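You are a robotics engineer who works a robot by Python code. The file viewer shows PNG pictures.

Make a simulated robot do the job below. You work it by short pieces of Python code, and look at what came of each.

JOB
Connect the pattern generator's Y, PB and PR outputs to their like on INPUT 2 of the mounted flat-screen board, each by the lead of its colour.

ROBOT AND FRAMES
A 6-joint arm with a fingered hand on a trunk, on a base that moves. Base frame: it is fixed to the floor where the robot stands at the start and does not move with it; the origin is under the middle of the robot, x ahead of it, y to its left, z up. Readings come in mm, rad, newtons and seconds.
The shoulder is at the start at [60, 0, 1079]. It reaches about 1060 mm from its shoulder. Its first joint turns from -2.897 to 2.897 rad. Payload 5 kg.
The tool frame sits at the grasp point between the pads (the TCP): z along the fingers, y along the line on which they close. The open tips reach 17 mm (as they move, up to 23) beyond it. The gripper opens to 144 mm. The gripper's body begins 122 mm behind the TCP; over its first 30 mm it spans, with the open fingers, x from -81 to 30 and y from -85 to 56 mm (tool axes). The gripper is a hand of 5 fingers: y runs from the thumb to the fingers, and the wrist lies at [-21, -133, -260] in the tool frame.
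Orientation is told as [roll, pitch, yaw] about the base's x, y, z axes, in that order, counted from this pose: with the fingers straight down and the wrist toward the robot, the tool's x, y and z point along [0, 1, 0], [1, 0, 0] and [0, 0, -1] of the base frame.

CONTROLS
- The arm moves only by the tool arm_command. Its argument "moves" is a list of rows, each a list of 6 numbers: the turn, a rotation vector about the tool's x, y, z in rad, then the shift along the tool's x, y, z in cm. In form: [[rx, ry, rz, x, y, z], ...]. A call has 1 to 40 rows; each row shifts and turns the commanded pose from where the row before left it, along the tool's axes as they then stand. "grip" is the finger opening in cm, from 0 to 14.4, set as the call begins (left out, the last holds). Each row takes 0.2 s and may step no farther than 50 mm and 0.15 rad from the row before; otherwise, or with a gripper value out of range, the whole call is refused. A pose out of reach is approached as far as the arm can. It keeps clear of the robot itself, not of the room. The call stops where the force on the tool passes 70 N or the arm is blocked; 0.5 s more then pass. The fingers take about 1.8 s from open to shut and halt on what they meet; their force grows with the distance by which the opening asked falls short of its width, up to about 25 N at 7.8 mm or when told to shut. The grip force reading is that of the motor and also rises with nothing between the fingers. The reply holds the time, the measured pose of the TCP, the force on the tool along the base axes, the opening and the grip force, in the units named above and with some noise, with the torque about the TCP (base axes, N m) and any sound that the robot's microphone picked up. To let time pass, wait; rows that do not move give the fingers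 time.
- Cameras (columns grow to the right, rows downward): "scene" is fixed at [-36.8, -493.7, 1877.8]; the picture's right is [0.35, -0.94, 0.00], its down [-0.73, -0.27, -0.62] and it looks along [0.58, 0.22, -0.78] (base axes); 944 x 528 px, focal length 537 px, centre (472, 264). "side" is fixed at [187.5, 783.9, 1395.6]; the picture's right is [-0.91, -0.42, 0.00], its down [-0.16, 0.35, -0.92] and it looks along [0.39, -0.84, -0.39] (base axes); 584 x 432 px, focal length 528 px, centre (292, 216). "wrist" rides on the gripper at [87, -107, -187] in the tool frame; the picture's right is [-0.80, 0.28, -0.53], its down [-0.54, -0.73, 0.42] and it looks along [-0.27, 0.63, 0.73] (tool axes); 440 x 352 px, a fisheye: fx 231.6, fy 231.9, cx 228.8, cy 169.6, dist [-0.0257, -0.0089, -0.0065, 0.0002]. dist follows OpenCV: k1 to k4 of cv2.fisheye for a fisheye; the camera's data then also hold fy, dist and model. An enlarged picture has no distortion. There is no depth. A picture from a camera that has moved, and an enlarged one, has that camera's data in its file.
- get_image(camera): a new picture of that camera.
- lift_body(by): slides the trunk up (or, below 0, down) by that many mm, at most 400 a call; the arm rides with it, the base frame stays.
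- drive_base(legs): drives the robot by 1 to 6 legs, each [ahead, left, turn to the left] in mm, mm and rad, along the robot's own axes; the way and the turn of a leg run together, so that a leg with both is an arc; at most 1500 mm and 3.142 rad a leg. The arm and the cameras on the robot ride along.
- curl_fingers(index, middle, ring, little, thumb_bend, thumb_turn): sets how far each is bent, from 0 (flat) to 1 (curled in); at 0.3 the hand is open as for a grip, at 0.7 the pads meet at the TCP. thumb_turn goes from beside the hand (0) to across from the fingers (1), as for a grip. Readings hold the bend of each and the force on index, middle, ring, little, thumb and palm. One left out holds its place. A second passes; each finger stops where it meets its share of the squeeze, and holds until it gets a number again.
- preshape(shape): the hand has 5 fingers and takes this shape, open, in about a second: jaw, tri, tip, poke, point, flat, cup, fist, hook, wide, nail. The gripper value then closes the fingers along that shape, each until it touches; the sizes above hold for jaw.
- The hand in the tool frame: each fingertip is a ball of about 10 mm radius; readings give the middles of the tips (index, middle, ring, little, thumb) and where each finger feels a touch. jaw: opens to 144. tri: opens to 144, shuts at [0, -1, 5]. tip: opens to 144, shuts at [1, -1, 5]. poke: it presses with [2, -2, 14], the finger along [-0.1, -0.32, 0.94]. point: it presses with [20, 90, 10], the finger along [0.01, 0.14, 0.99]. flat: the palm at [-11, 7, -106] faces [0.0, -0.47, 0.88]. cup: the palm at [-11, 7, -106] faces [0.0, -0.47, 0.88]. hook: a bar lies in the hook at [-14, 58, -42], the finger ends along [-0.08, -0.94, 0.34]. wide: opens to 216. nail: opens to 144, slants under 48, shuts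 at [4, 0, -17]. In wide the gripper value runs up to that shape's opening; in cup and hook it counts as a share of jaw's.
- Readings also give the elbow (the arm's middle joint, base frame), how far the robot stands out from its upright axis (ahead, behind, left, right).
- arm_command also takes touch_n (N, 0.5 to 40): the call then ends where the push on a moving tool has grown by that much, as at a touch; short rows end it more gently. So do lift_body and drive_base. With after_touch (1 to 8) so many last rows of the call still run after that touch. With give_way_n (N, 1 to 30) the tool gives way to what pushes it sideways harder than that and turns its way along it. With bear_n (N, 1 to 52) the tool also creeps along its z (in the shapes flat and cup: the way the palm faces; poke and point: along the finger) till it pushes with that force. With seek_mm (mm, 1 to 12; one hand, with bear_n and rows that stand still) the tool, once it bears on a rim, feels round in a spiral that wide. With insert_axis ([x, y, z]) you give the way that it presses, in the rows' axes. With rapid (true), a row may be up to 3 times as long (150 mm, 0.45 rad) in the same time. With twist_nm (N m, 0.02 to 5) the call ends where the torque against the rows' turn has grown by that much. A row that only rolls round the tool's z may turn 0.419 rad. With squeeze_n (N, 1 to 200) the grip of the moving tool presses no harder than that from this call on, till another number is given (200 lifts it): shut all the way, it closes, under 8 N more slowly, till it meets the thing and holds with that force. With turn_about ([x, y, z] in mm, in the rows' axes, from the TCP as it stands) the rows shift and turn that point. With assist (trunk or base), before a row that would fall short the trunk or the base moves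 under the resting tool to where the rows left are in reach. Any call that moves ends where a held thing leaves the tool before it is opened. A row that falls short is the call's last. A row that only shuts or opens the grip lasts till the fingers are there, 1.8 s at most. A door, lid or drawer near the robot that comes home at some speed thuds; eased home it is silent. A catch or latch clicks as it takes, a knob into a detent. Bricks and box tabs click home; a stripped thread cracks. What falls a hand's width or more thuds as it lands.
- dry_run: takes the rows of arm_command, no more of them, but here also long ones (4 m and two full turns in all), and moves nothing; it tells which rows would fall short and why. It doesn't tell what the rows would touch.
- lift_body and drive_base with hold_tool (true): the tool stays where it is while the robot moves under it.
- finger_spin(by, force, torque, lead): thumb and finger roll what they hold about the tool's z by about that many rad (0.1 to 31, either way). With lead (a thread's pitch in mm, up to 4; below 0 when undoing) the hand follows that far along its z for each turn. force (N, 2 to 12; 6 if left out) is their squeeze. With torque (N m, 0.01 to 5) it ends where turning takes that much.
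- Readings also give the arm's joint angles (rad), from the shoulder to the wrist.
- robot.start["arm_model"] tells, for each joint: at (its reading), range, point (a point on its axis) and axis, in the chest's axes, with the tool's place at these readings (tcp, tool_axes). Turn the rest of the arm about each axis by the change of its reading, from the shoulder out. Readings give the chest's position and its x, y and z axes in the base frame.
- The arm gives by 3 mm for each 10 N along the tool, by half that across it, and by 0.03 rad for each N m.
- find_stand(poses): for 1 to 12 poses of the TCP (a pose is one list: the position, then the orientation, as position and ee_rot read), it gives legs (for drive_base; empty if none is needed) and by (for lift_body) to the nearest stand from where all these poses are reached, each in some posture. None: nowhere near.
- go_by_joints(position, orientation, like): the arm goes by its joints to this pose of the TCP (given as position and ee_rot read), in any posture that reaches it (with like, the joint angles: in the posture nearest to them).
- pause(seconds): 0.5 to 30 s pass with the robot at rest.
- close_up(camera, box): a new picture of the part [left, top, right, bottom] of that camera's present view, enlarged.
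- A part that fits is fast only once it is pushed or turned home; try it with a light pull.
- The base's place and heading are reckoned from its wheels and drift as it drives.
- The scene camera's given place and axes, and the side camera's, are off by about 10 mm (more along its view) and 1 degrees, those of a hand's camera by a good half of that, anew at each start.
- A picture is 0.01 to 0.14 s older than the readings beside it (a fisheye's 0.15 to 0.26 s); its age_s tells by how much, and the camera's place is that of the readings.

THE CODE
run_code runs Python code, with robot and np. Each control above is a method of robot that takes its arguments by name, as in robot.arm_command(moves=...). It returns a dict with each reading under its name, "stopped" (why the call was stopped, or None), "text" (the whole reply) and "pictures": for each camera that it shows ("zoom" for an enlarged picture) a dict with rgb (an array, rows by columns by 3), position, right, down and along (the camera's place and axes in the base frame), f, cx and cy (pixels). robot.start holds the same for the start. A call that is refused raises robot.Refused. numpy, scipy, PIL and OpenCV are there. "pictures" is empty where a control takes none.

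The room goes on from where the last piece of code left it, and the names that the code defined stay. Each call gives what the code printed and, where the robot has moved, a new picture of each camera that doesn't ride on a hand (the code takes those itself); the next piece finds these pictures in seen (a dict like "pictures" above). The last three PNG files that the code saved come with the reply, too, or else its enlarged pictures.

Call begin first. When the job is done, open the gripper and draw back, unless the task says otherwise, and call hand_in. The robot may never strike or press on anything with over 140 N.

Request:
begin()

```text
The code runs in /workdir/runs/start0.
time_s: 0.0
position: [-64.7, -451.7, 1115.1]
ee_rot: [-0.001, -0.001, 0.0]
wrist_force: [-1.2, -0.4, -0.6]
torque: [0.02, 0.0, 0.01]
finger_gap: 143.9
grip_force: 0.1
shape: jaw
bend: [0.3, 0.3, 0.3, 0.3, 0.3, 0.97]
finger forces: [0.0, 0.1, 0.1, 0.1, 0.0, 0.1]
fingertips: [[9.2, 81.1, 4.6], [-16.2, 82.3, 5.6], [-39.1, 83.5, 0.0], [-61.0, 80.0, -25.6], [-0.1, -83.1, 3.3]]
joint angles: [2.07, 0.25, 0.0, 1.506, -0.162, 2.112, -2.808]
elbow: [2.3, -108.3, 1413.0]
trunk travel left (down, up): [-488.0, 102.0]
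robot x, y, heading: [-0.4, 0.8, 0.006]
stands out: [319.0, 319.0, 319.0, 539.0]
chest position: [-1.2, 0.4, 1078.7]
chest axes: [[1.0, 0.0, 0.001], [0.0, 1.0, 0.0009], [-0.001, -0.0009, 1.0]]
at 0 s; pictures: scene, side
```

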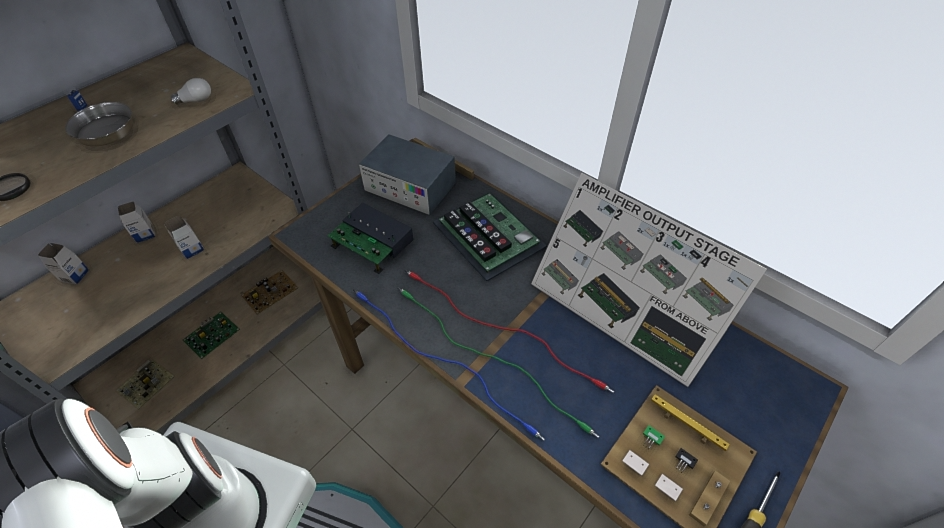

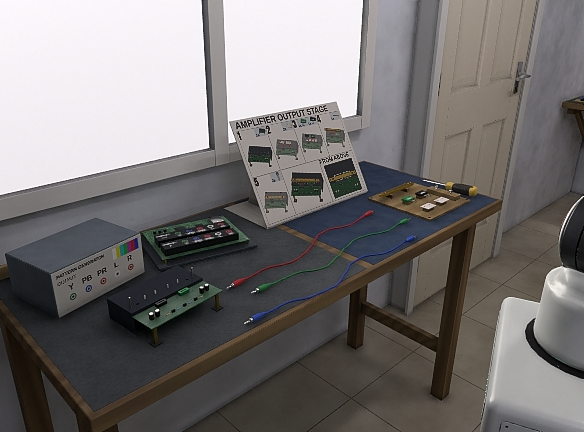

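```python
import numpy as np, cv2
from PIL import Image
print(robot.start.keys())
print(robot.start['arm_model'])
def save(p,name):
    Image.fromarray(p['rgb']).save(name)
r=robot.close_up(camera='scene',box=[340,120,470,230]); z1=r['pictures']['zoom']; save(z1,'a.png')
print({k:v for k,v in z1.items() if k!='rgb'}, z1['rgb'].shape)
r=robot.close_up(camera='scene',box=[425,180,555,290]); z2=r['pictures']['zoom']; save(z2,'b.png')
r=robot.close_up(camera='side',box=[0,205,160,325]); z3=r['pictures']['zoom']; save(z3,'c.png')
print(r['text'])
```

```text
dict_keys(['stopped', 'text', 'time_s', 'position', 'ee_rot', 'wrist_force', 'torque', 'finger_gap', 'grip_force', 'shape', 'bend', 'finger forces', 'fingertips', 'joint angles', 'elbow', 'trunk travel left (down, up)', 'robot x, y, heading', 'stands out', 'chest position', 'chest axes', 'pictures', 'arm_model'])
{'at': [2.07031, 0.24993, 0.0, 1.50622, -0.16162, 2.1122, -2.80858], 'range': [[-2.86234, 2.86234], [-1.46608, 2.05949], [0.0, 0.0], [0.03491, 2.56563], [-2.86234, 2.86234], [-2.86234, 2.86234], [-3.00197, 3.00197]], 'point': [[60.9, 0.8, -171.4], [61.0, 0.9, 0.2], [48.6, -22.0, 103.0], [1.3, -108.8, 333.4], [-64.0, -228.4, 347.9], [-195.3, -469.2, 296.8], [-153.3, -469.2, 240.9]], 'axis': [[-0.001, -0.0009, -1.0], [0.8778, -0.479, -0.0004], [0.0, 0.0, 0.0], [0.8778, -0.479, -0.0004], [-0.471, -0.863, -0.183], [0.5268, -0.8186, -0.2289], [0.6011, -0.0007, -0.7992]], 'slides': [False, False, False, False, False, False, False], 'tcp': [-62.3, -448.1, 36.5], 'tool_axes': [[0.0, 1.0, -0.0009], [1.0, 0.0, -0.0009], [-0.0009, -0.0009, -1.0]]}
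{'position': array([ -36.8, -493.7, 1877.8]), 'right': array([ 0.3496, -0.9369,  0.    ]), 'down': array([-0.7336, -0.2737, -0.622 ]), 'along': array([ 0.5827,  0.2174, -0.783 ]), 'f': 2577.8, 'cx': 793.6, 'cy': 691.2, 'age_s': 0.102} (528, 944, 3)
3.60 times; it has an f, cx and cy of its own
at 0 s; pictures: a.png, b.png, c.png
```

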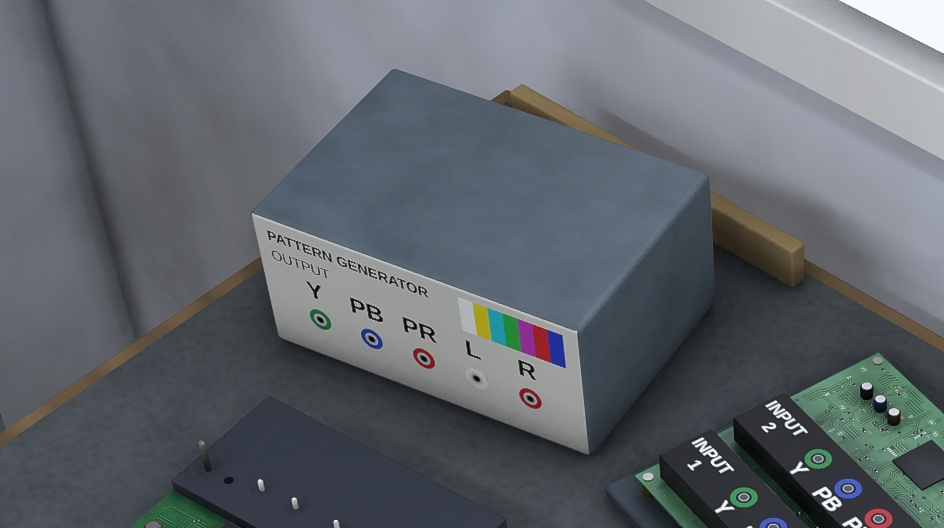

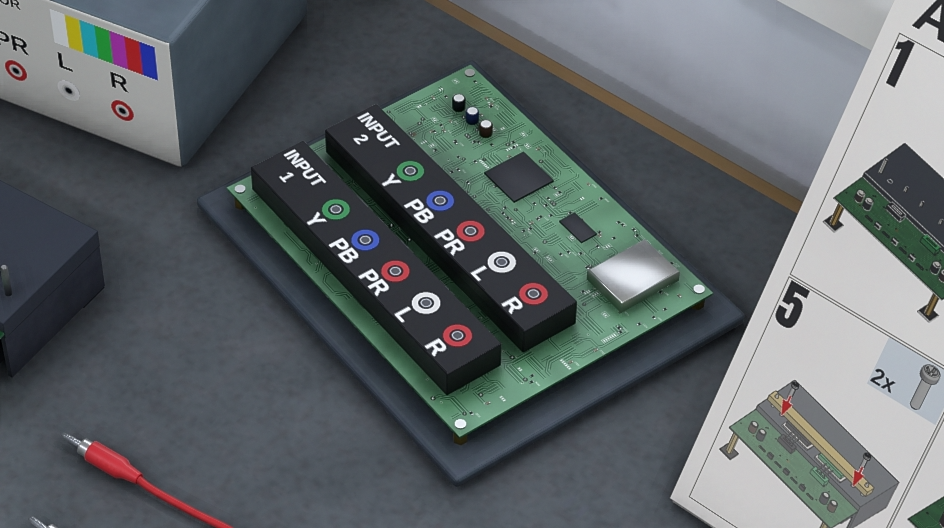

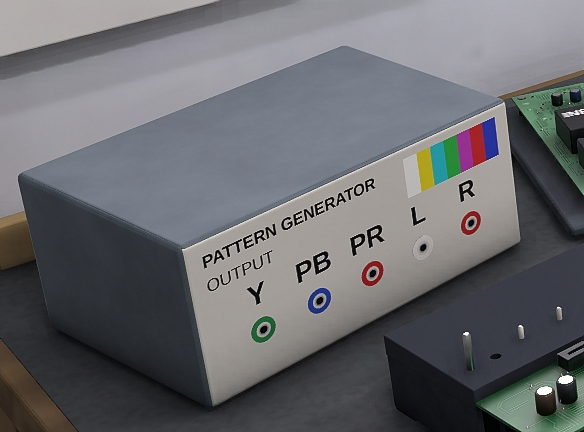

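```python
r=robot.close_up(camera='scene',box=[345,255,445,320]); z4=r['pictures']['zoom']; save(z4,'a.png')
r=robot.close_up(camera='scene',box=[510,365,630,450]); z5=r['pictures']['zoom']; save(z5,'b.png')
r=robot.close_up(camera='side',box=[210,255,310,330]); z6=r['pictures']['zoom']; save(z6,'c.png')
```

```text
at 0 s; pictures: a.png, b.png, c.png
```

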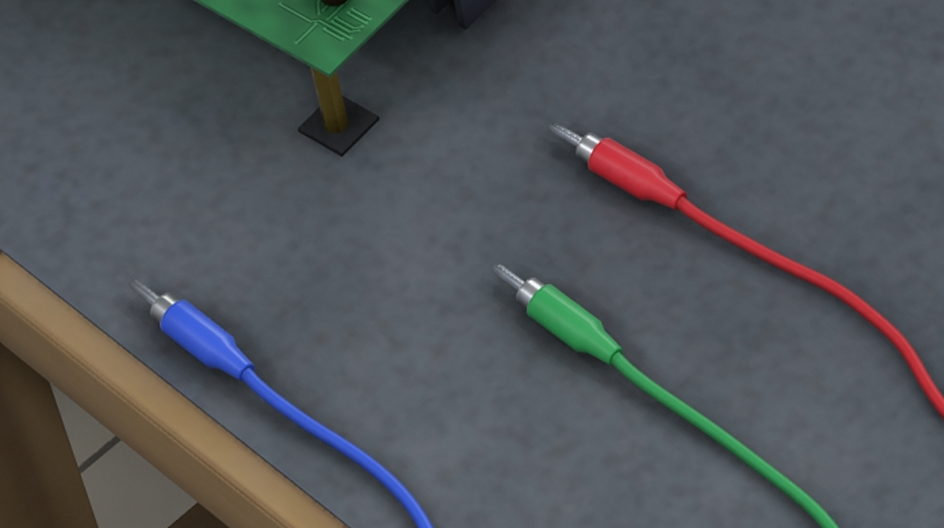

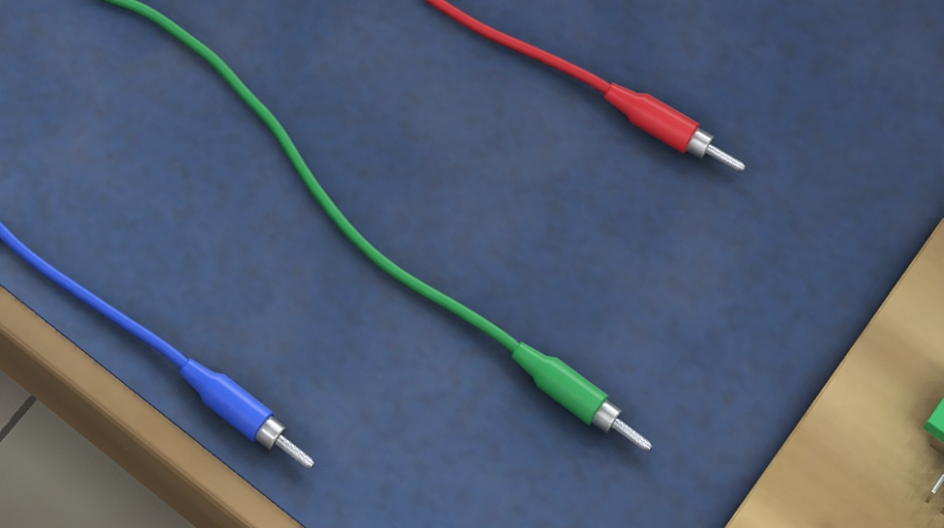

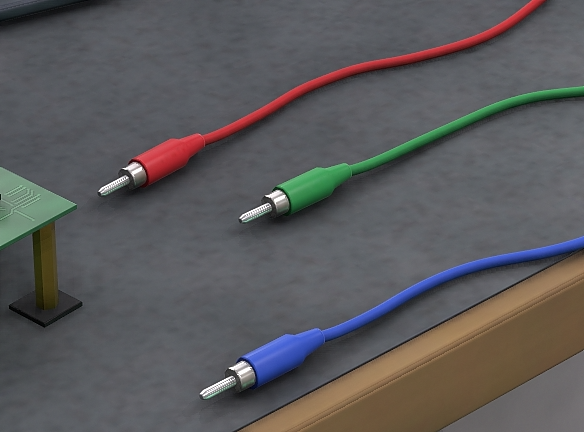

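```python
r=robot.close_up(camera='side',box=[340,190,440,265]); z7=r['pictures']['zoom']; save(z7,'a.png')
r=robot.close_up(camera='side',box=[135,195,265,290]); z8=r['pictures']['zoom']; save(z8,'b.png')
r=robot.close_up(camera='side',box=[95,255,235,355]); z9=r['pictures']['zoom']; save(z9,'c.png')
```

```text
at 0 s; pictures: a.png, b.png, c.png
```

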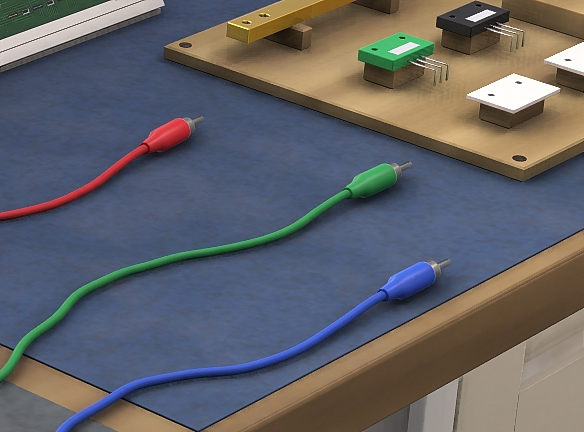

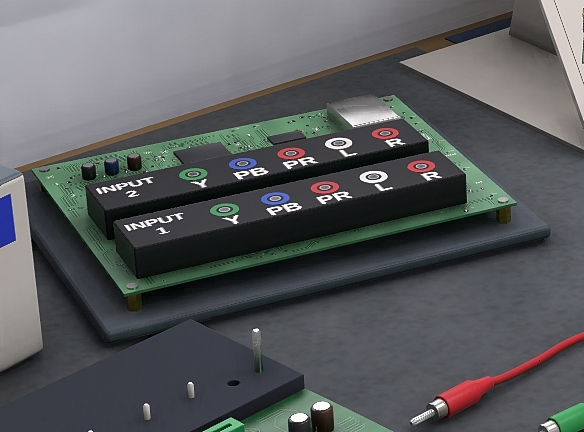

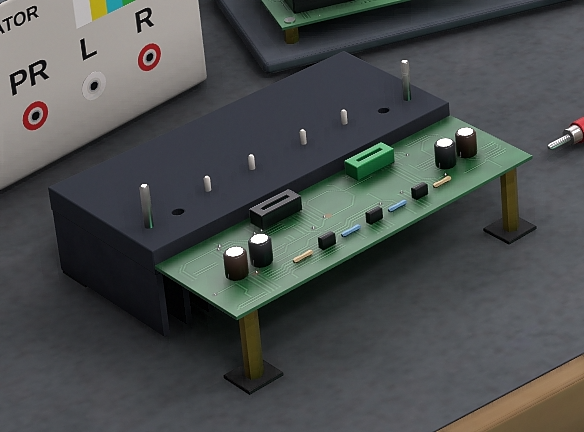

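```python
def ray(p,uv):
    d=np.array(p['right'])*(uv[0]-p['cx'])/p['f']+np.array(p['down'])*(uv[1]-p['cy'])/p['f']+np.array(p['along'])
    return np.array(p['position'],float),d/np.linalg.norm(d)
def tri(*obs):
    A=np.zeros((3,3));b=np.zeros(3);rs=[ray(p,uv) for p,uv in obs]
    for o,d in rs:
        M=np.eye(3)-np.outer(d,d);A+=M;b+=M@o
    X=np.linalg.solve(A,b)
    return X,[np.linalg.norm(np.cross(X-o,d)) for o,d in rs]
def proj(p,X):
    v=np.array(X)-p['position'];z=v@p['along']
    return np.array([p['cx']+p['f']*(v@p['right'])/z,p['cy']+p['f']*(v@p['down'])/z])
def onz(p,uv,z):
    o,d=ray(p,uv);return o+d*(z-o[2])/d[2]
np.set_printoptions(precision=1,suppress=True)
obs={
'gY':((z1,(320,319)),(z3,(263,329))),
'gPB':((z1,(371.5,338.5)),(z3,(319.5,300.5))),
'gPR':((z1,(424,358)),(z3,(372,273))),
'gL':((z1,(476,378)),(z3,(423,247))),
'gR':((z1,(530,398)),(z3,(470.5,223))),
'gTFL':((z1,(252,212)),(z3,(182,249))),
'gTFR':((z1,(578,332)),(z3,(502,99))),
'gBFL':((z1,(279,337)),(z3,(213,406))),
'gBFR':((z1,(589,454)),(z3,(520,243))),
'gTBL':((z1,(393,69)),(z3,(18,176))),
'gTBR':((z1,(709,176)),(z3,(345,45))),
'2Y':((z2,(410,171)),(z8,(193,174))),
'2PB':((z2,(440,200.5)),(z8,(243,163.5))),
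'2PR':((z2,(470.5,231)),(z8,(291.5,153))),
'2L':((z2,(501.5,261.5)),(z8,(339,143))),
'2R':((z2,(533.5,294)),(z8,(385.5,133))),
'1Y':((z2,(335.5,209.5)),(z8,(224.5,210))),
'1R':((z2,(457.5,335.5)),(z8,(421.5,166))),
'rA_tip':((z4,(552,127)),(z6,(99,192))),
'rA_tail':((z4,(682,202)),(z6,(202,140))),
'gA_tip':((z4,(497,267)),(z6,(240,220))),
'gA_tail':((z4,(617,357)),(z6,(350,170))),
'bA_tip':((z4,(134,283)),(z6,(201,396))),
'bA_tail':((z4,(247,373)),(z6,(322,335))),
'rB_tip':((z5,(745,167)),(z7,(203,118))),
'rB_tail':((z5,(609,90)),(z7,(146,146))),
'gB_tip':((z5,(651,447)),(z7,(412,164))),
'gB_tail':((z5,(517,349)),(z7,(349,191))),
'bB_tip':((z5,(313,464)),(z7,(450,261))),
'bB_tail':((z5,(185,365)),(z7,(385,293))),
'amp_foot':((z4,(338,126)),(z6,(46,304))),
'amp_pcbc':((z4,(329,73)),(z6,(77,206))),
}
P={}
for k,o in obs.items():
    X,e=tri(*o);P[k]=X;print(k,X,np.round(e,1))
```

```text
gY [925.  161.3 842. ] [21.8 21.8]
gPB [920.6 125.4 841.6] [21.5 21.5]
gPR [916.7  89.5 841.4] [21.3 21.3]
gL [911.8  53.9 841.6] [21. 21.]
gR [907.9  18.1 841. ] [20.6 20.6]
gTFL [929.7 197.4 908.2] [21.1 21.1]
gTFR [904.7 -17.5 907.7] [20.8 20.8]
gBFL [930.2 196.  812.3] [22.6 22.6]
gBFR [905.  -18.2 810.4] [20.3 20.3]
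gTBL [1072.4  178.6  910. ] [21.1 21.1]
gTBR [1047.2  -37.3  909.7] [20.1 20.1]
2Y [ 912.3 -156.   848.3] [19.4 19.4]
2PB [ 896.6 -179.5  848.2] [19. 19.]
2PR [ 881.  -202.8  848.1] [18.8 18.8]
2L [ 865.5 -226.1  848. ] [18.4 18.4]
2R [ 849.9 -249.6  847.7] [18.4 18.4]
1Y [ 871.4 -127.6  847.5] [19.4 19.4]
1R [ 809.1 -221.3  847. ] [18.5 18.5]
rA_tip [703.9 -38.9 809.5] [20.7 20.7]
rA_tail [690.2 -89.4 809.3] [19.7 19.7]
gA_tip [649.2 -46.2 808.2] [20.2 20.2]
gA_tail [630.2 -95.1 808.6] [19.3 19.3]
bA_tip [606.7  55.2 807.3] [21.1 21.1]
bA_tail [587.7   6.6 808. ] [20.3 20.3]
rB_tip [ 553.9 -603.3  809. ] [14.4 14.4]
rB_tail [ 566.8 -552.6  810. ] [15.5 15.5]
gB_tip [ 445.5 -594.2  807.7] [14.1 14.1]
gB_tail [ 463.4 -545.   808.8] [15.2 15.2]
bB_tip [ 402.9 -492.   806.7] [15.3 15.3]
bB_tail [ 420.5 -442.9  807.9] [15.9 15.9]
amp_foot [685.   26.7 804.4] [21.3 21.3]
amp_pcbc [675.7  19.7 843. ] [20. 20.]
at 0 s; pictures: none, as the robot has not moved
```

```python
sc=robot.start['pictures']['scene']; sd=robot.start['pictures']['side']
for n,uv in dict(FL=(271,239),BL=(417,138),BR=(848,387),Fmid=(458,383),Fr=(633,527),Rr=(783,527)).items(): print(n,onz(sc,uv,802))
for n,uv in dict(FL=(96,420),FR=(503,203),Fmid=(370,268)).items(): print('side',n,onz(sd,uv,802))
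print('poster',tri((sc,(581,171)),(sd,(229,122))),tri((sc,(767,266)),(sd,(337,100))),tri((sc,(531,284)),(sd,(267,229))),tri((sc,(688,385)),(sd,(368,191))))
r=robot.get_image(camera='wrist'); w=r['pictures']['wrist']; save(w,'a.png')
print({k:v for k,v in w.items() if k!='rgb'})
r=robot.preshape(shape='tip'); print(r['text'])
r=robot.get_image(camera='wrist'); w=r['pictures']['wrist']; save(w,'b.png')
```

```text
FL [656.6 335.  802. ]
BL [1177.4  143.9  802. ]
BR [  729.8 -1076.4   802. ]
Fmid [ 443.4 -282.   802. ]
Fr [ 287.9 -689.1  802. ]
Rr [ 384.5 -948.   802. ]
side FL [714.9 350.4 802. ]
side FR [ 234.8 -860.6  802. ]
side Fmid [ 481.9 -286.   802. ]
poster (array([ 911.6, -401.4, 1073.6]), [np.float64(12.476125795649168), np.float64(12.476125795649217)]) (array([ 758. , -797.4, 1080.9]), [np.float64(8.143286176440578), np.float64(8.143286176440908)]) (array([ 772.8, -352. ,  807.9]), [np.float64(17.490093553468174), np.float64(17.49009355346783)]) (array([ 621.9, -750. ,  811. ]), [np.float64(11.858607131306576), np.float64(11.858607131306394)])
{'position': array([-170.4, -363.7, 1300.7]), 'right': array([ 0.3, -0.8,  0.5]), 'down': array([-0.7, -0.5, -0.4]), 'along': array([ 0.6, -0.3, -0.7]), 'f': 231.6, 'cx': 228.8, 'cy': 169.6, 'fy': 231.9, 'dist': array([-0., -0., -0.,  0.]), 'model': 'fisheye', 'age_s': 0.166}
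time_s: 0.9
position: [-64.6, -451.7, 1114.9]
ee_rot: [0.0, -0.001, 0.0]
wrist_force: [-0.9, 0.4, -0.2]
torque: [-0.01, -0.01, 0.0]
finger_gap: 139.9
grip_force: 0.0
shape: tip
bend: [0.32, 0.9, 0.94, 0.93, 0.31, 0.97]
finger forces: [0.1, 0.1, 0.0, 0.0, 0.1, 0.0]
fingertips: [[0.3, 76.1, 6.0], [-13.2, -4.5, -61.0], [-36.2, -10.4, -75.2], [-51.8, -12.8, -79.2], [-0.1, -83.1, 3.3]]
joint angles: [2.07, 0.25, 0.0, 1.506, -0.161, 2.112, -2.808]
elbow: [2.3, -108.3, 1413.0]
trunk travel left (down, up): [-488.0, 102.0]
robot x, y, heading: [-0.4, 0.8, 0.006]
stands out: [319.0, 319.0, 319.0, 539.0]
chest position: [-1.3, 0.4, 1078.8]
chest axes: [[1.0, 0.0, 0.001], [0.0, 1.0, 0.0009], [-0.001, -0.0009, 1.0]]
at 1 s; pictures: scene, side, a.png, b.png
```

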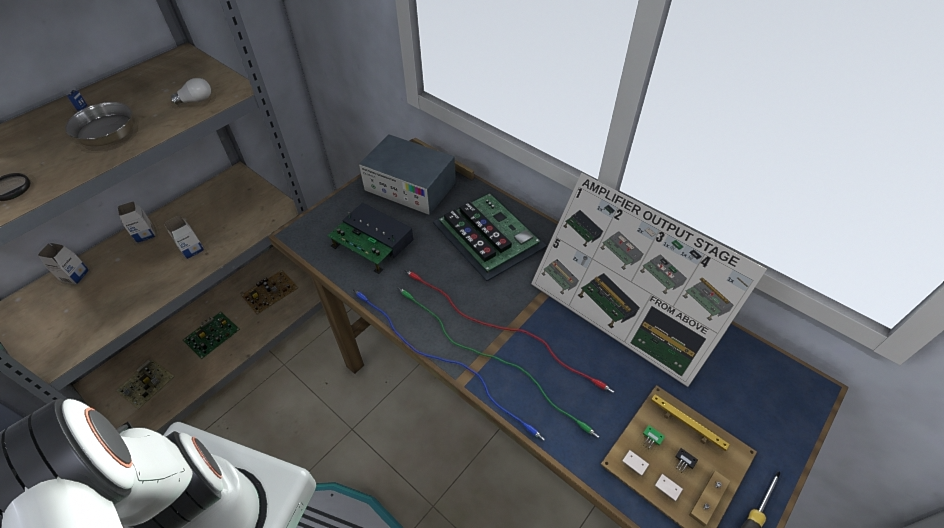

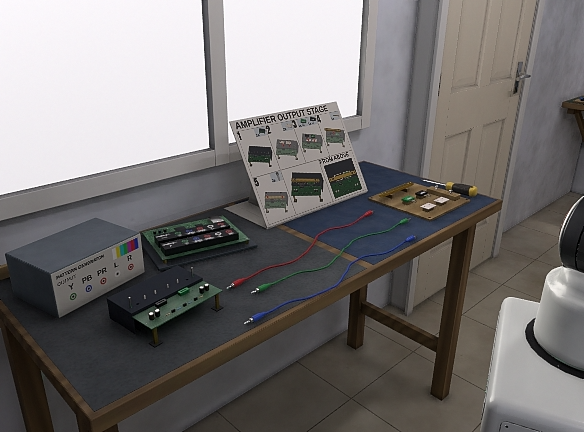

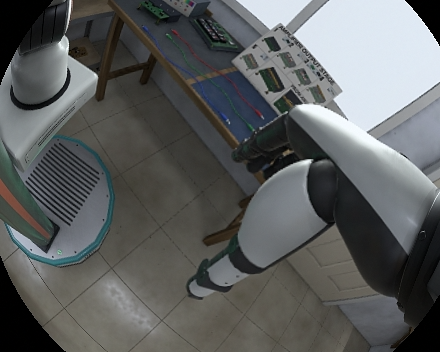

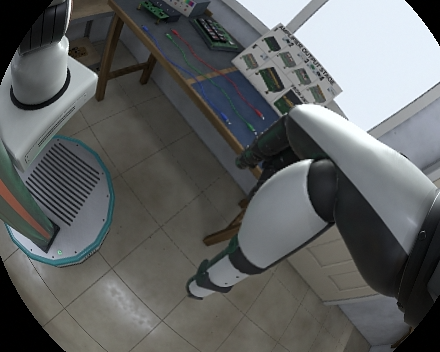

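```python
from scipy.spatial.transform import Rotation as Rot
from scipy.optimize import least_squares
np.set_printoptions(precision=3,suppress=True,linewidth=160)
R0=np.array([[0,1,0],[1,0,0],[0,0,-1.]]).T
def rpy2R(e): return Rot.from_euler('xyz',e).as_matrix()@R0
def R2rpy(R): return Rot.from_matrix(R@R0.T).as_euler('xyz')
def Rv(v): return Rot.from_rotvec(v).as_matrix()
def unit(v): v=np.array(v,float); return v/np.linalg.norm(v)
S={}
def upd(r):
    if 'position' in r:
        S['r']=r;S['p']=np.array(r['position'],float);S['R']=rpy2R(r['ee_rot']);S['q']=np.array(r['joint angles'],float)
    return r
upd(r if 'position' in r else robot.pause(seconds=0.5))
def rows_to(p0,Ra,p1,Rb,step=40,astep=0.12,n=None):
    rv=Rot.from_matrix(Ra.T@Rb).as_rotvec();d=np.array(p1,float)-p0
    if n is None:n=max(1,int(np.ceil(np.linalg.norm(d)/step)),int(np.ceil(np.linalg.norm(rv)/astep)))
    rows=[];R=Ra.copy()
    for i in range(n):
        s=R.T@d/n/10
        rows.append([float(x) for x in list(rv/n)+list(s)]);R=R@Rv(rv/n)
    return rows
AM=robot.start['arm_model']
def fk(q,chest=None,cax=None):
    r=S['r']
    if chest is None: chest=np.array(r['chest position']);cax=np.array(r['chest axes']).T
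    R=np.eye(3);t=np.zeros(3);pts=[]
    for i in range(7):
        a=np.array(AM['axis'][i]);pt=np.array(AM['point'][i])
        pts.append(chest+cax@(R@pt+t))
        if np.linalg.norm(a)<.5: continue
        Ri=Rv(unit(a)*(q[i]-AM['at'][i]));ti=pt-Ri@pt
        t=R@ti+t;R=R@Ri
    return chest+cax@(R@np.array(AM['tcp'])+t),cax@R@np.array(AM['tool_axes']).T,np.array(pts)
print(fk(S['q']),S['p'],S['R'])
rows=rows_to(S['p'],S['R'],[480,-250,1100],rpy2R([0,0,0]))
print(robot.dry_run(moves=rows)['text'])
print(w['right'],w['down'],w['along'],w['dist'],w['position'])
```

```text
(array([ -63.422, -448.014, 1114.823]), array([[ 0.,  1.,  0.],
       [ 1., -0., -0.],
       [-0.,  0., -1.]]), array([[  59.771,    1.254,  907.362],
       [  59.7  ,    1.2  , 1078.962],
       [  47.201,  -21.803, 1181.727],
       [  -0.31 , -108.839, 1411.995],
       [ -65.587, -228.471, 1426.342],
       [-196.765, -469.272, 1374.935],
       [-154.692, -469.241, 1319.09 ]])) [ -64.5 -451.6 1114.7] [[ 0.     1.     0.001]
 [ 1.     0.     0.   ]
 [ 0.     0.001 -1.   ]]
every row is in reach
fingertips at the last pose, as now bent (base frame): [[557.0, -248.0, 1094.0], [476.0, -261.0, 1167.0], [471.0, -283.0, 1178.0], [469.0, -299.0, 1187.0], [398.0, -248.0, 1097.0]]
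[ 0.282 -0.798  0.533] [-0.726 -0.541 -0.425] [ 0.627 -0.267 -0.732] [-0.026 -0.009 -0.006  0.   ] [-170.4 -363.6 1300.5]
at 1 s; pictures: scene, side
```

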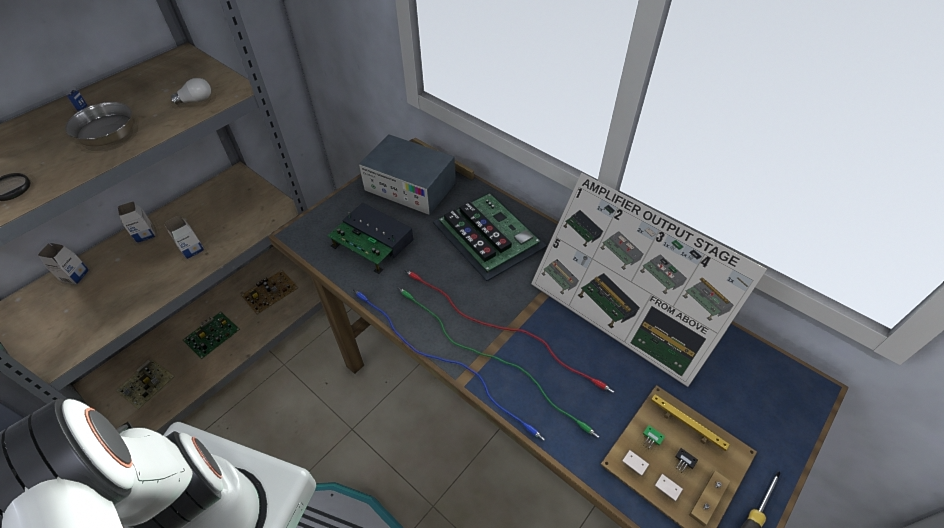

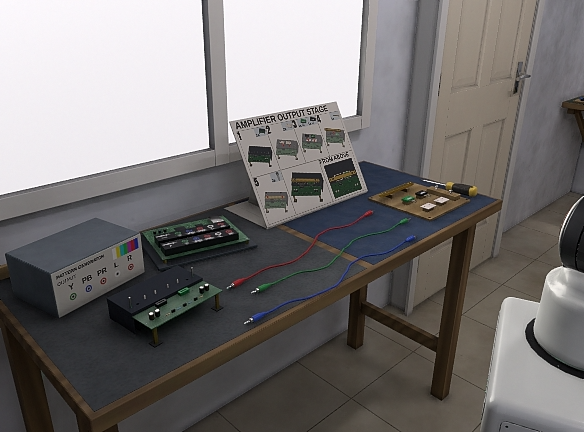

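```python
def brief(r):
    print('t',r.get('time_s'),'stop',r['stopped'],'p',np.array(r['position']),'rpy',np.array(r['ee_rot']),'F',np.array(r['wrist_force']),'T',np.array(r['torque']),'gap',r['finger_gap'],'gf',r['grip_force'],'ff',r['finger forces'])
def cmd(rows,quiet=False,**kw):
    r=upd(robot.arm_command(moves=rows,**kw))
    if not quiet: brief(r)
    return r
def move(p,R=None,step=40,astep=0.12,quiet=False,check=True,**kw):
    if R is None:R=S['R']
    rows=rows_to(S['p'],S['R'],p,R,step,astep)
    if check and len(rows)<=40:
        t=robot.dry_run(moves=rows)['text']
        if 'every row is in reach' not in t:
            print(t);raise Exception('not reachable')
    for i in range(0,len(rows),40):
        r=cmd(rows[i:i+40],quiet=quiet,**kw)
        if r['stopped']:
            print(r['text']);break
    return r
r=move([420,-450,1115],rpy2R([0,0,0]))
r=move([620,-150,1050],rpy2R([0,0,0]))
print(r['text']); print(r['pictures'].keys())
r=robot.get_image(camera='wrist'); w=r['pictures']['wrist']; save(w,'a.png')
```

```text
t 4.9 stop None p [ 422.1 -449.5 1113.4] rpy [0.    0.001 0.   ] F [ 0.6 -0.8  1.1] T [ 0.    0.02 -0.02] gap 139.9 gf 0.0 ff [0.0, 0.0, 0.1, 0.0, 0.0, 0.0]
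t 8.0 stop None p [ 619.9 -148.7 1051.4] rpy [-0.001  0.001  0.   ] F [-0.2 -0.1  0.6] T [-0.03  0.03  0.01] gap 139.9 gf 0.0 ff [0.0, 0.0, 0.1, 0.1, 0.0, 0.1]
time_s: 8.0
position: [619.9, -148.7, 1051.4]
ee_rot: [-0.001, 0.001, 0.0]
wrist_force: [-0.2, -0.1, 0.6]
torque: [-0.03, 0.03, 0.01]
finger_gap: 139.9
grip_force: 0.0
shape: tip
bend: [0.32, 0.93, 0.95, 0.96, 0.32, 0.97]
finger forces: [0.0, 0.0, 0.1, 0.1, 0.0, 0.1]
fingertips: [[0.3, 76.1, 6.0], [-12.6, -5.7, -67.3], [-35.1, -9.4, -79.3], [-50.8, -13.0, -88.2], [-0.1, -83.1, 3.3]]
joint angles: [0.379, 0.068, 0.0, 1.885, 0.215, 0.714, -0.824]
elbow: [118.2, -22.9, 1429.6]
joints allow a turn about the tool's z of: [0.175, -1.745]
trunk travel left (down, up): [-488.0, 102.0]
robot x, y, heading: [-0.4, 0.8, 0.006]
stands out: [710.0, 319.0, 319.0, 319.0]
chest position: [1.5, -1.5, 1077.9]
chest axes: [[1.0, 0.0001, -0.0008], [-0.0001, 1.0, 0.0001], [0.0008, -0.0001, 1.0]]
dict_keys([])
at 8 s; pictures: scene, side, a.png
```

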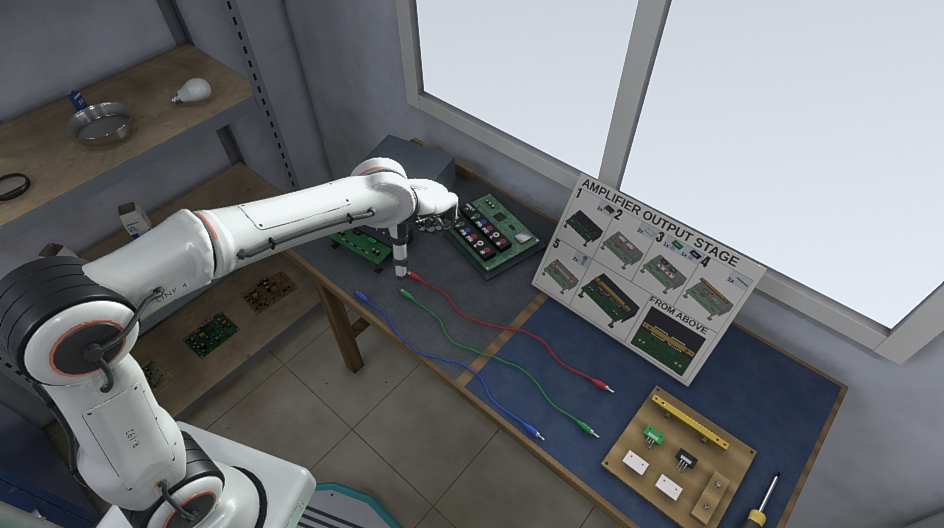

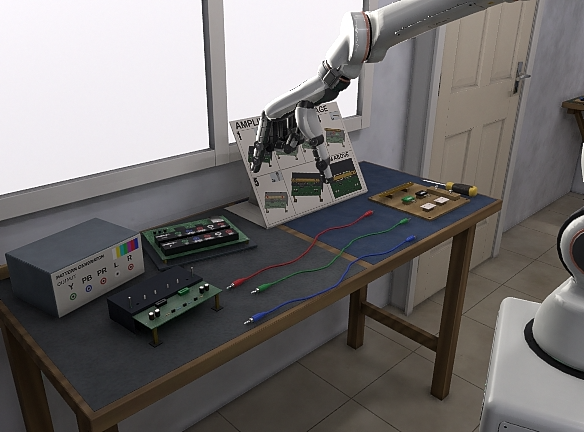

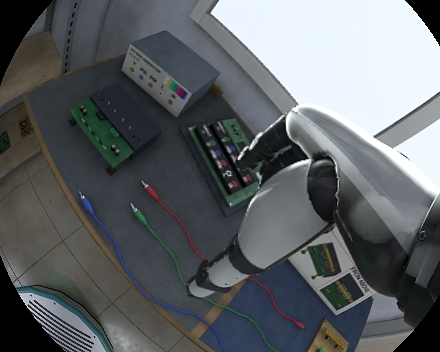

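```python
def zoom(cam,box,name=None):
    z=robot.close_up(camera=cam,box=[float(b) for b in box])['pictures']['zoom']
    if name: save(z,name)
    return z
Z=[[0,0,0,0,0,0]]
for g in [4,2.5,1.3]:
    r=cmd(Z*3,grip=g); print(g,r['bend'],r['fingertips'])
zoom('side',[230,50,370,190],'a.png')
zw=zoom('wrist',[150,110,300,270],'b.png'); print({k:v for k,v in zw.items() if k!='rgb'},zw['rgb'].shape)
zoom('scene',[370,160,490,290],'c.png');
```

```text
t 10.4 stop None p [ 619.9 -148.4 1051.3] rpy [-0.001  0.001  0.   ] F [-0.4  0.  -0.3] T [ 0.01  0.03 -0.01] gap 38.1 gf 0.0 ff [0.0, 0.0, 0.0, 0.0, 0.0, 0.0]
4 [0.58, 0.93, 0.95, 0.96, 0.59, 1.0] [[-0.8, 29.6, 5.9], [-12.1, -4.9, -66.7], [-36.6, -9.5, -79.0], [-51.8, -10.7, -88.3], [0.1, -31.7, 3.9]]
t 12.0 stop None p [ 619.9 -148.4 1051.3] rpy [-0.001  0.001  0.   ] F [-0.1 -0.3  0.2] T [ 0.03 -0.02  0.01] gap 24.6 gf 0.1 ff [0.0, 0.1, 0.0, 0.0, 0.0, 0.0]
2.5 [0.63, 0.93, 0.95, 0.96, 0.63, 1.0] [[1.8, 21.0, 6.5], [-12.6, -4.9, -66.0], [-34.8, -9.8, -77.8], [-51.0, -11.4, -88.5], [0.0, -24.0, 3.8]]
t 13.4 stop None p [ 619.9 -148.4 1051.3] rpy [-0.001  0.001  0.   ] F [-0.2 -0.5 -0.7] T [-0.02 -0.01  0.  ] gap 12.1 gf 0.2 ff [0.1, 0.0, 0.0, 0.0, 0.1, 0.0]
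1.3 [0.7, 0.94, 0.96, 0.97, 0.67, 1.0] [[2.0, 10.2, 3.4], [-11.9, -4.6, -70.2], [-34.7, -10.3, -81.0], [-51.2, -11.4, -89.8], [-0.3, -13.6, 3.1]]
{'position': array([ 512.5,  -59.9, 1238.3]), 'right': array([ 0.285, -0.796,  0.534]), 'down': array([-0.725, -0.543, -0.423]), 'along': array([ 0.627, -0.267, -0.732]), 'f': 575.9, 'cx': 231.4, 'cy': 158.5, 'age_s': 0.152} (440, 440, 3)
at 13 s; pictures: scene, side, a.png, b.png, c.png
```

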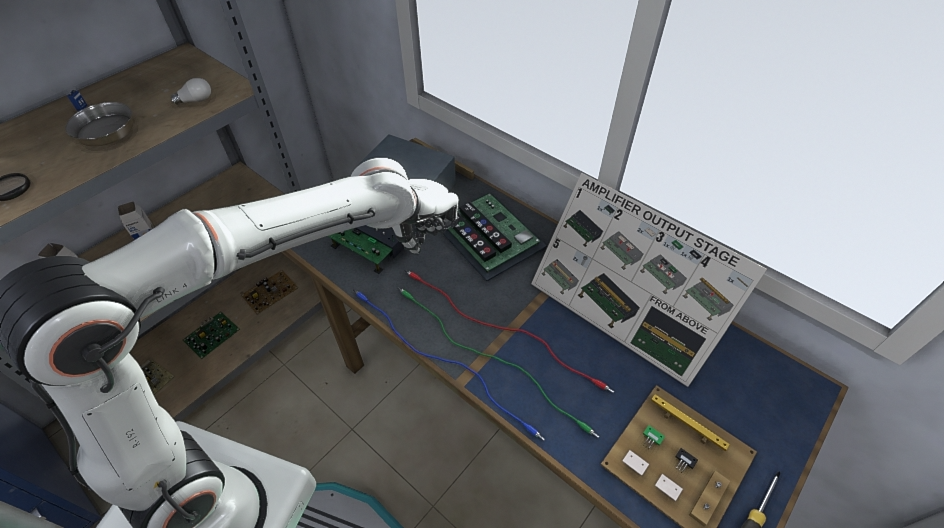

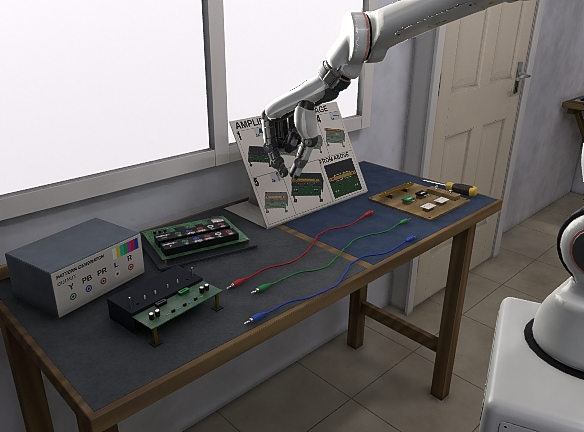

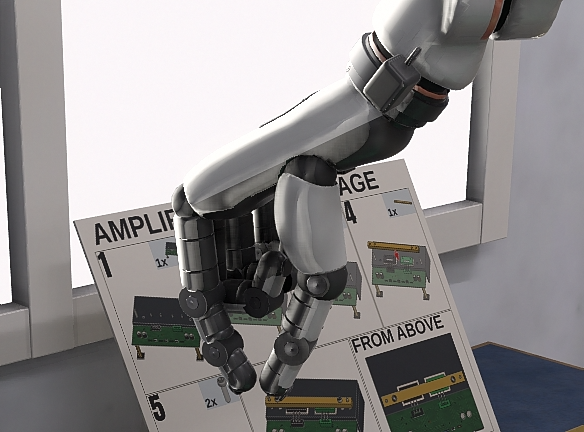

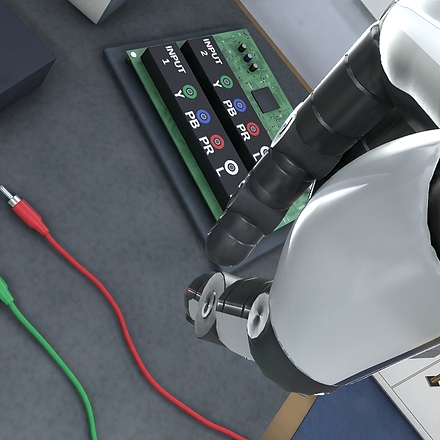

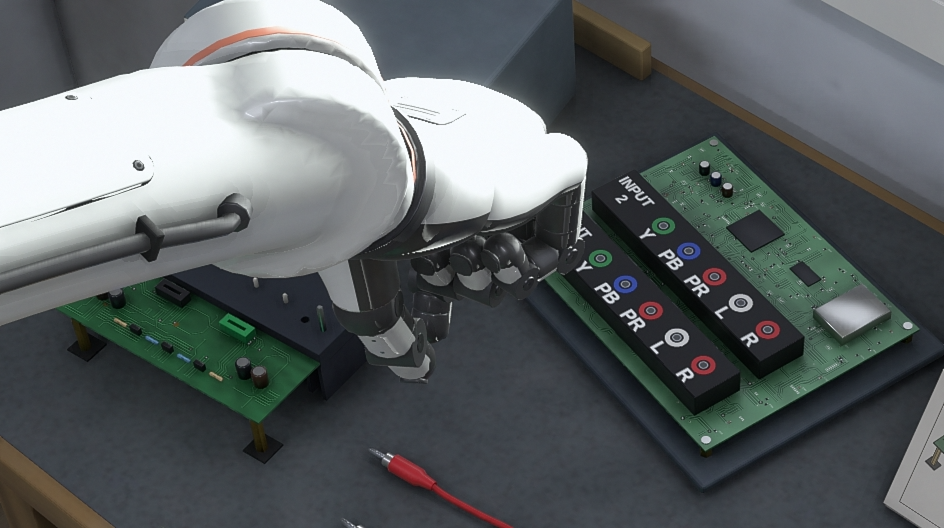

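```python
idx=[0,1,3,4,5,6]
lo=np.array([AM['range'][i][0] for i in idx]);hi=np.array([AM['range'][i][1] for i in idx])
def ik(p,R,q0,chest=None,cax=None):
    def f(x):
        q=np.zeros(7);q[idx]=x;pp,RR,_=fk(q,chest,cax)
        return np.r_[(pp-p)/300,Rot.from_matrix(R.T@RR).as_rotvec()]
    s=least_squares(f,np.clip(np.array(q0)[idx],lo+1e-3,hi-1e-3),bounds=(lo,hi))
    q=np.zeros(7);q[idx]=s.x;return q,np.linalg.norm(s.fun)*300
def Rplug(pdir,ydir,a,sgn=1):
    # tool orientation so that plug axis (tool: sgn*cos a,0,sin a) lies along pdir, closing axis along ydir
    pdir=unit(pdir);y=unit(np.array(ydir)-pdir*(pdir@np.array(ydir)))
    pt=np.array([sgn*np.cos(a),0,np.sin(a)]);yt=np.array([0,1.,0])
    return np.c_[pdir,y,np.cross(pdir,y)]@np.c_[pt,yt,np.cross(pt,yt)].T
d2r=np.pi/180
poses={
'pickA_r':([697,-64,817],Rplug([.27,.96,0],[1,0,0],20*d2r)),
'pickA_b':([597,30,817],Rplug([.36,.93,0],[1,0,0],20*d2r)),
'genY':([897,165,850],Rplug([.993,-.115,0],[0,-1,0],20*d2r)),
'genPR':([890,92,850],Rplug([.993,-.115,0],[0,-1,0],20*d2r)),
'pickB':([620,-300,817],Rplug([-.5,-.86,0],[1,0,0],50*d2r,-1)),
'pickB0':([455,-570,817],Rplug([-.33,-.94,0],[1,0,0],50*d2r,-1)),
'bY':([912,-156,875],Rplug([0,0,-1],[.832,-.555,0],50*d2r,-1)),
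'bPR':([881,-203,875],Rplug([0,0,-1],[.832,-.555,0],50*d2r,-1)),
}
for base in [(0,0,1079),(180,0,1079),(230,100,1079),(180,0,1170),(150,-100,1170)]:
    print(base)
    for k,(p,R) in poses.items():
        q,e=ik(np.array(p,float),R,S['q'],np.array(base,float),np.eye(3));print('  ',k,q,round(e,1))
print(robot.dry_run(moves=[[0,0,0.1,0,0,0]]*17)['text'])
print(robot.find_stand(poses=[list(map(float,list(p)+list(R2rpy(R)))) for p,R in poses.values()])['text'])
```

```text
(0, 0, 1079)
   pickA_r [ 0.273  0.554  0.     1.946  1.612  0.322 -1.561] 0.0
   pickA_b [ 0.066  0.327  0.     2.34  -0.25  -0.298  0.843] 0.0
   genY [-0.399  1.319  0.     0.476  2.862 -1.648 -0.302] 34.2
   genPR [-0.313  1.269  0.     0.554  2.862 -1.614 -0.367] 13.4
   pickB [ 0.136  0.752  0.     1.764 -1.813  1.076  1.   ] 0.0
   pickB0 [ 0.817  0.648  0.     1.975  0.691 -0.642 -1.231] 0.0
   bY [ 0.354  0.966  0.     1.172  1.092  0.458 -0.649] 0.0
   bPR [ 0.436  0.935  0.     1.23   1.136  0.523 -0.782] 0.0
(180, 0, 1079)
   pickA_r [ 0.422  0.244  0.     2.477  1.957  0.492 -2.153] 0.0
   pickA_b [ 0.165  0.119  0.     2.566  1.933  0.228 -1.723] 77.9
   genY [-0.502  0.817  0.     1.37   2.805 -1.462 -0.048] 0.0
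   genPR [-0.402  0.721  0.     1.541  2.695 -1.324 -0.101] 0.0
   pickB [ 0.203  0.471  0.     2.343 -2.102  1.074  1.378] 0.0
   pickB0 [ 1.168  0.497  0.     2.29   0.153 -0.787 -0.876] 0.0
   bY [ 0.475  0.577  0.     1.881  1.701  0.553 -1.457] 0.0
   bPR [ 0.584  0.571  0.     1.892  1.577  0.633 -1.457] 0.0
(230, 100, 1079)
   pickA_r [ 0.755  0.27   0.     2.436  1.507  0.64  -2.073] 0.0
   pickA_b [ 0.757  0.178  0.     2.566  1.318  0.642 -1.858] 77.7
   genY [-0.387  0.607  0.     1.741  2.628 -1.244 -0.065] 0.0
   genPR [-0.263  0.543  0.     1.851  2.512 -1.126 -0.125] 0.0
   pickB [ 0.514  0.455  0.     2.378 -2.415  0.976  1.48 ] 0.0
   pickB0 [ 1.353  0.617  0.     2.04  -0.193 -0.656 -0.739] 0.0
   bY [ 0.688  0.604  0.     1.834  1.427  0.707 -1.419] 0.0
   bPR [ 0.792  0.622  0.     1.802  1.308  0.787 -1.419] 0.0
(180, 0, 1170)
   pickA_r [ 0.421  0.548  0.     2.421  2.258  0.678 -2.601] 0.0
   pickA_b [ 0.19   0.544  0.     2.566  2.581  0.703 -2.675] 61.9
   genY [-0.502  0.972  0.     1.344  2.726 -1.346  0.007] 0.0
   genPR [-0.402  0.884  0.     1.517  2.6   -1.211 -0.021] 0.0
   pickB [ 0.202  0.751  0.     2.254 -2.256  1.145  1.58 ] 0.0
   pickB0 [ 1.168  0.766  0.     2.204  0.226 -1.005 -0.825] 0.0
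   bY [ 0.475  0.774  0.     1.841  1.943  0.625 -1.774] 0.0
   bPR [ 0.584  0.769  0.     1.852  1.8    0.686 -1.753] 0.0
(150, -100, 1170)
   pickA_r [ 0.102  0.55   0.     2.412  2.654  0.64  -2.675] 0.0
   pickA_b [-0.328  0.515  0.     2.566  0.497 -0.717  0.679] 31.6
   genY [-0.606  1.17   0.     0.969  2.862 -1.551  0.027] 11.0
   genPR [-0.521  1.06   0.     1.172  2.79  -1.433 -0.014] 0.0
   pickB [-0.069  0.77   0.     2.187 -1.964  1.183  1.5  ] 0.0
   pickB0 [ 0.95   0.721  0.     2.403  0.509 -1.191 -0.778] 0.0
   bY [ 0.271  0.76   0.     1.871  2.279  0.546 -1.91 ] 0.0
   bPR [ 0.38   0.737  0.     1.92   2.134  0.611 -1.89 ] 0.0
every row is in reach
fingertips at the last pose, as now bent (base frame): [[620.0, -159.0, 1048.0], [608.0, -141.0, 1122.0], [586.0, -133.0, 1133.0], [569.0, -129.0, 1142.0], [621.0, -135.0, 1049.0]]
legs: [[150.0, 150.0, 0.0]]
by: 100.0
at 13 s; pictures: scene, side
```

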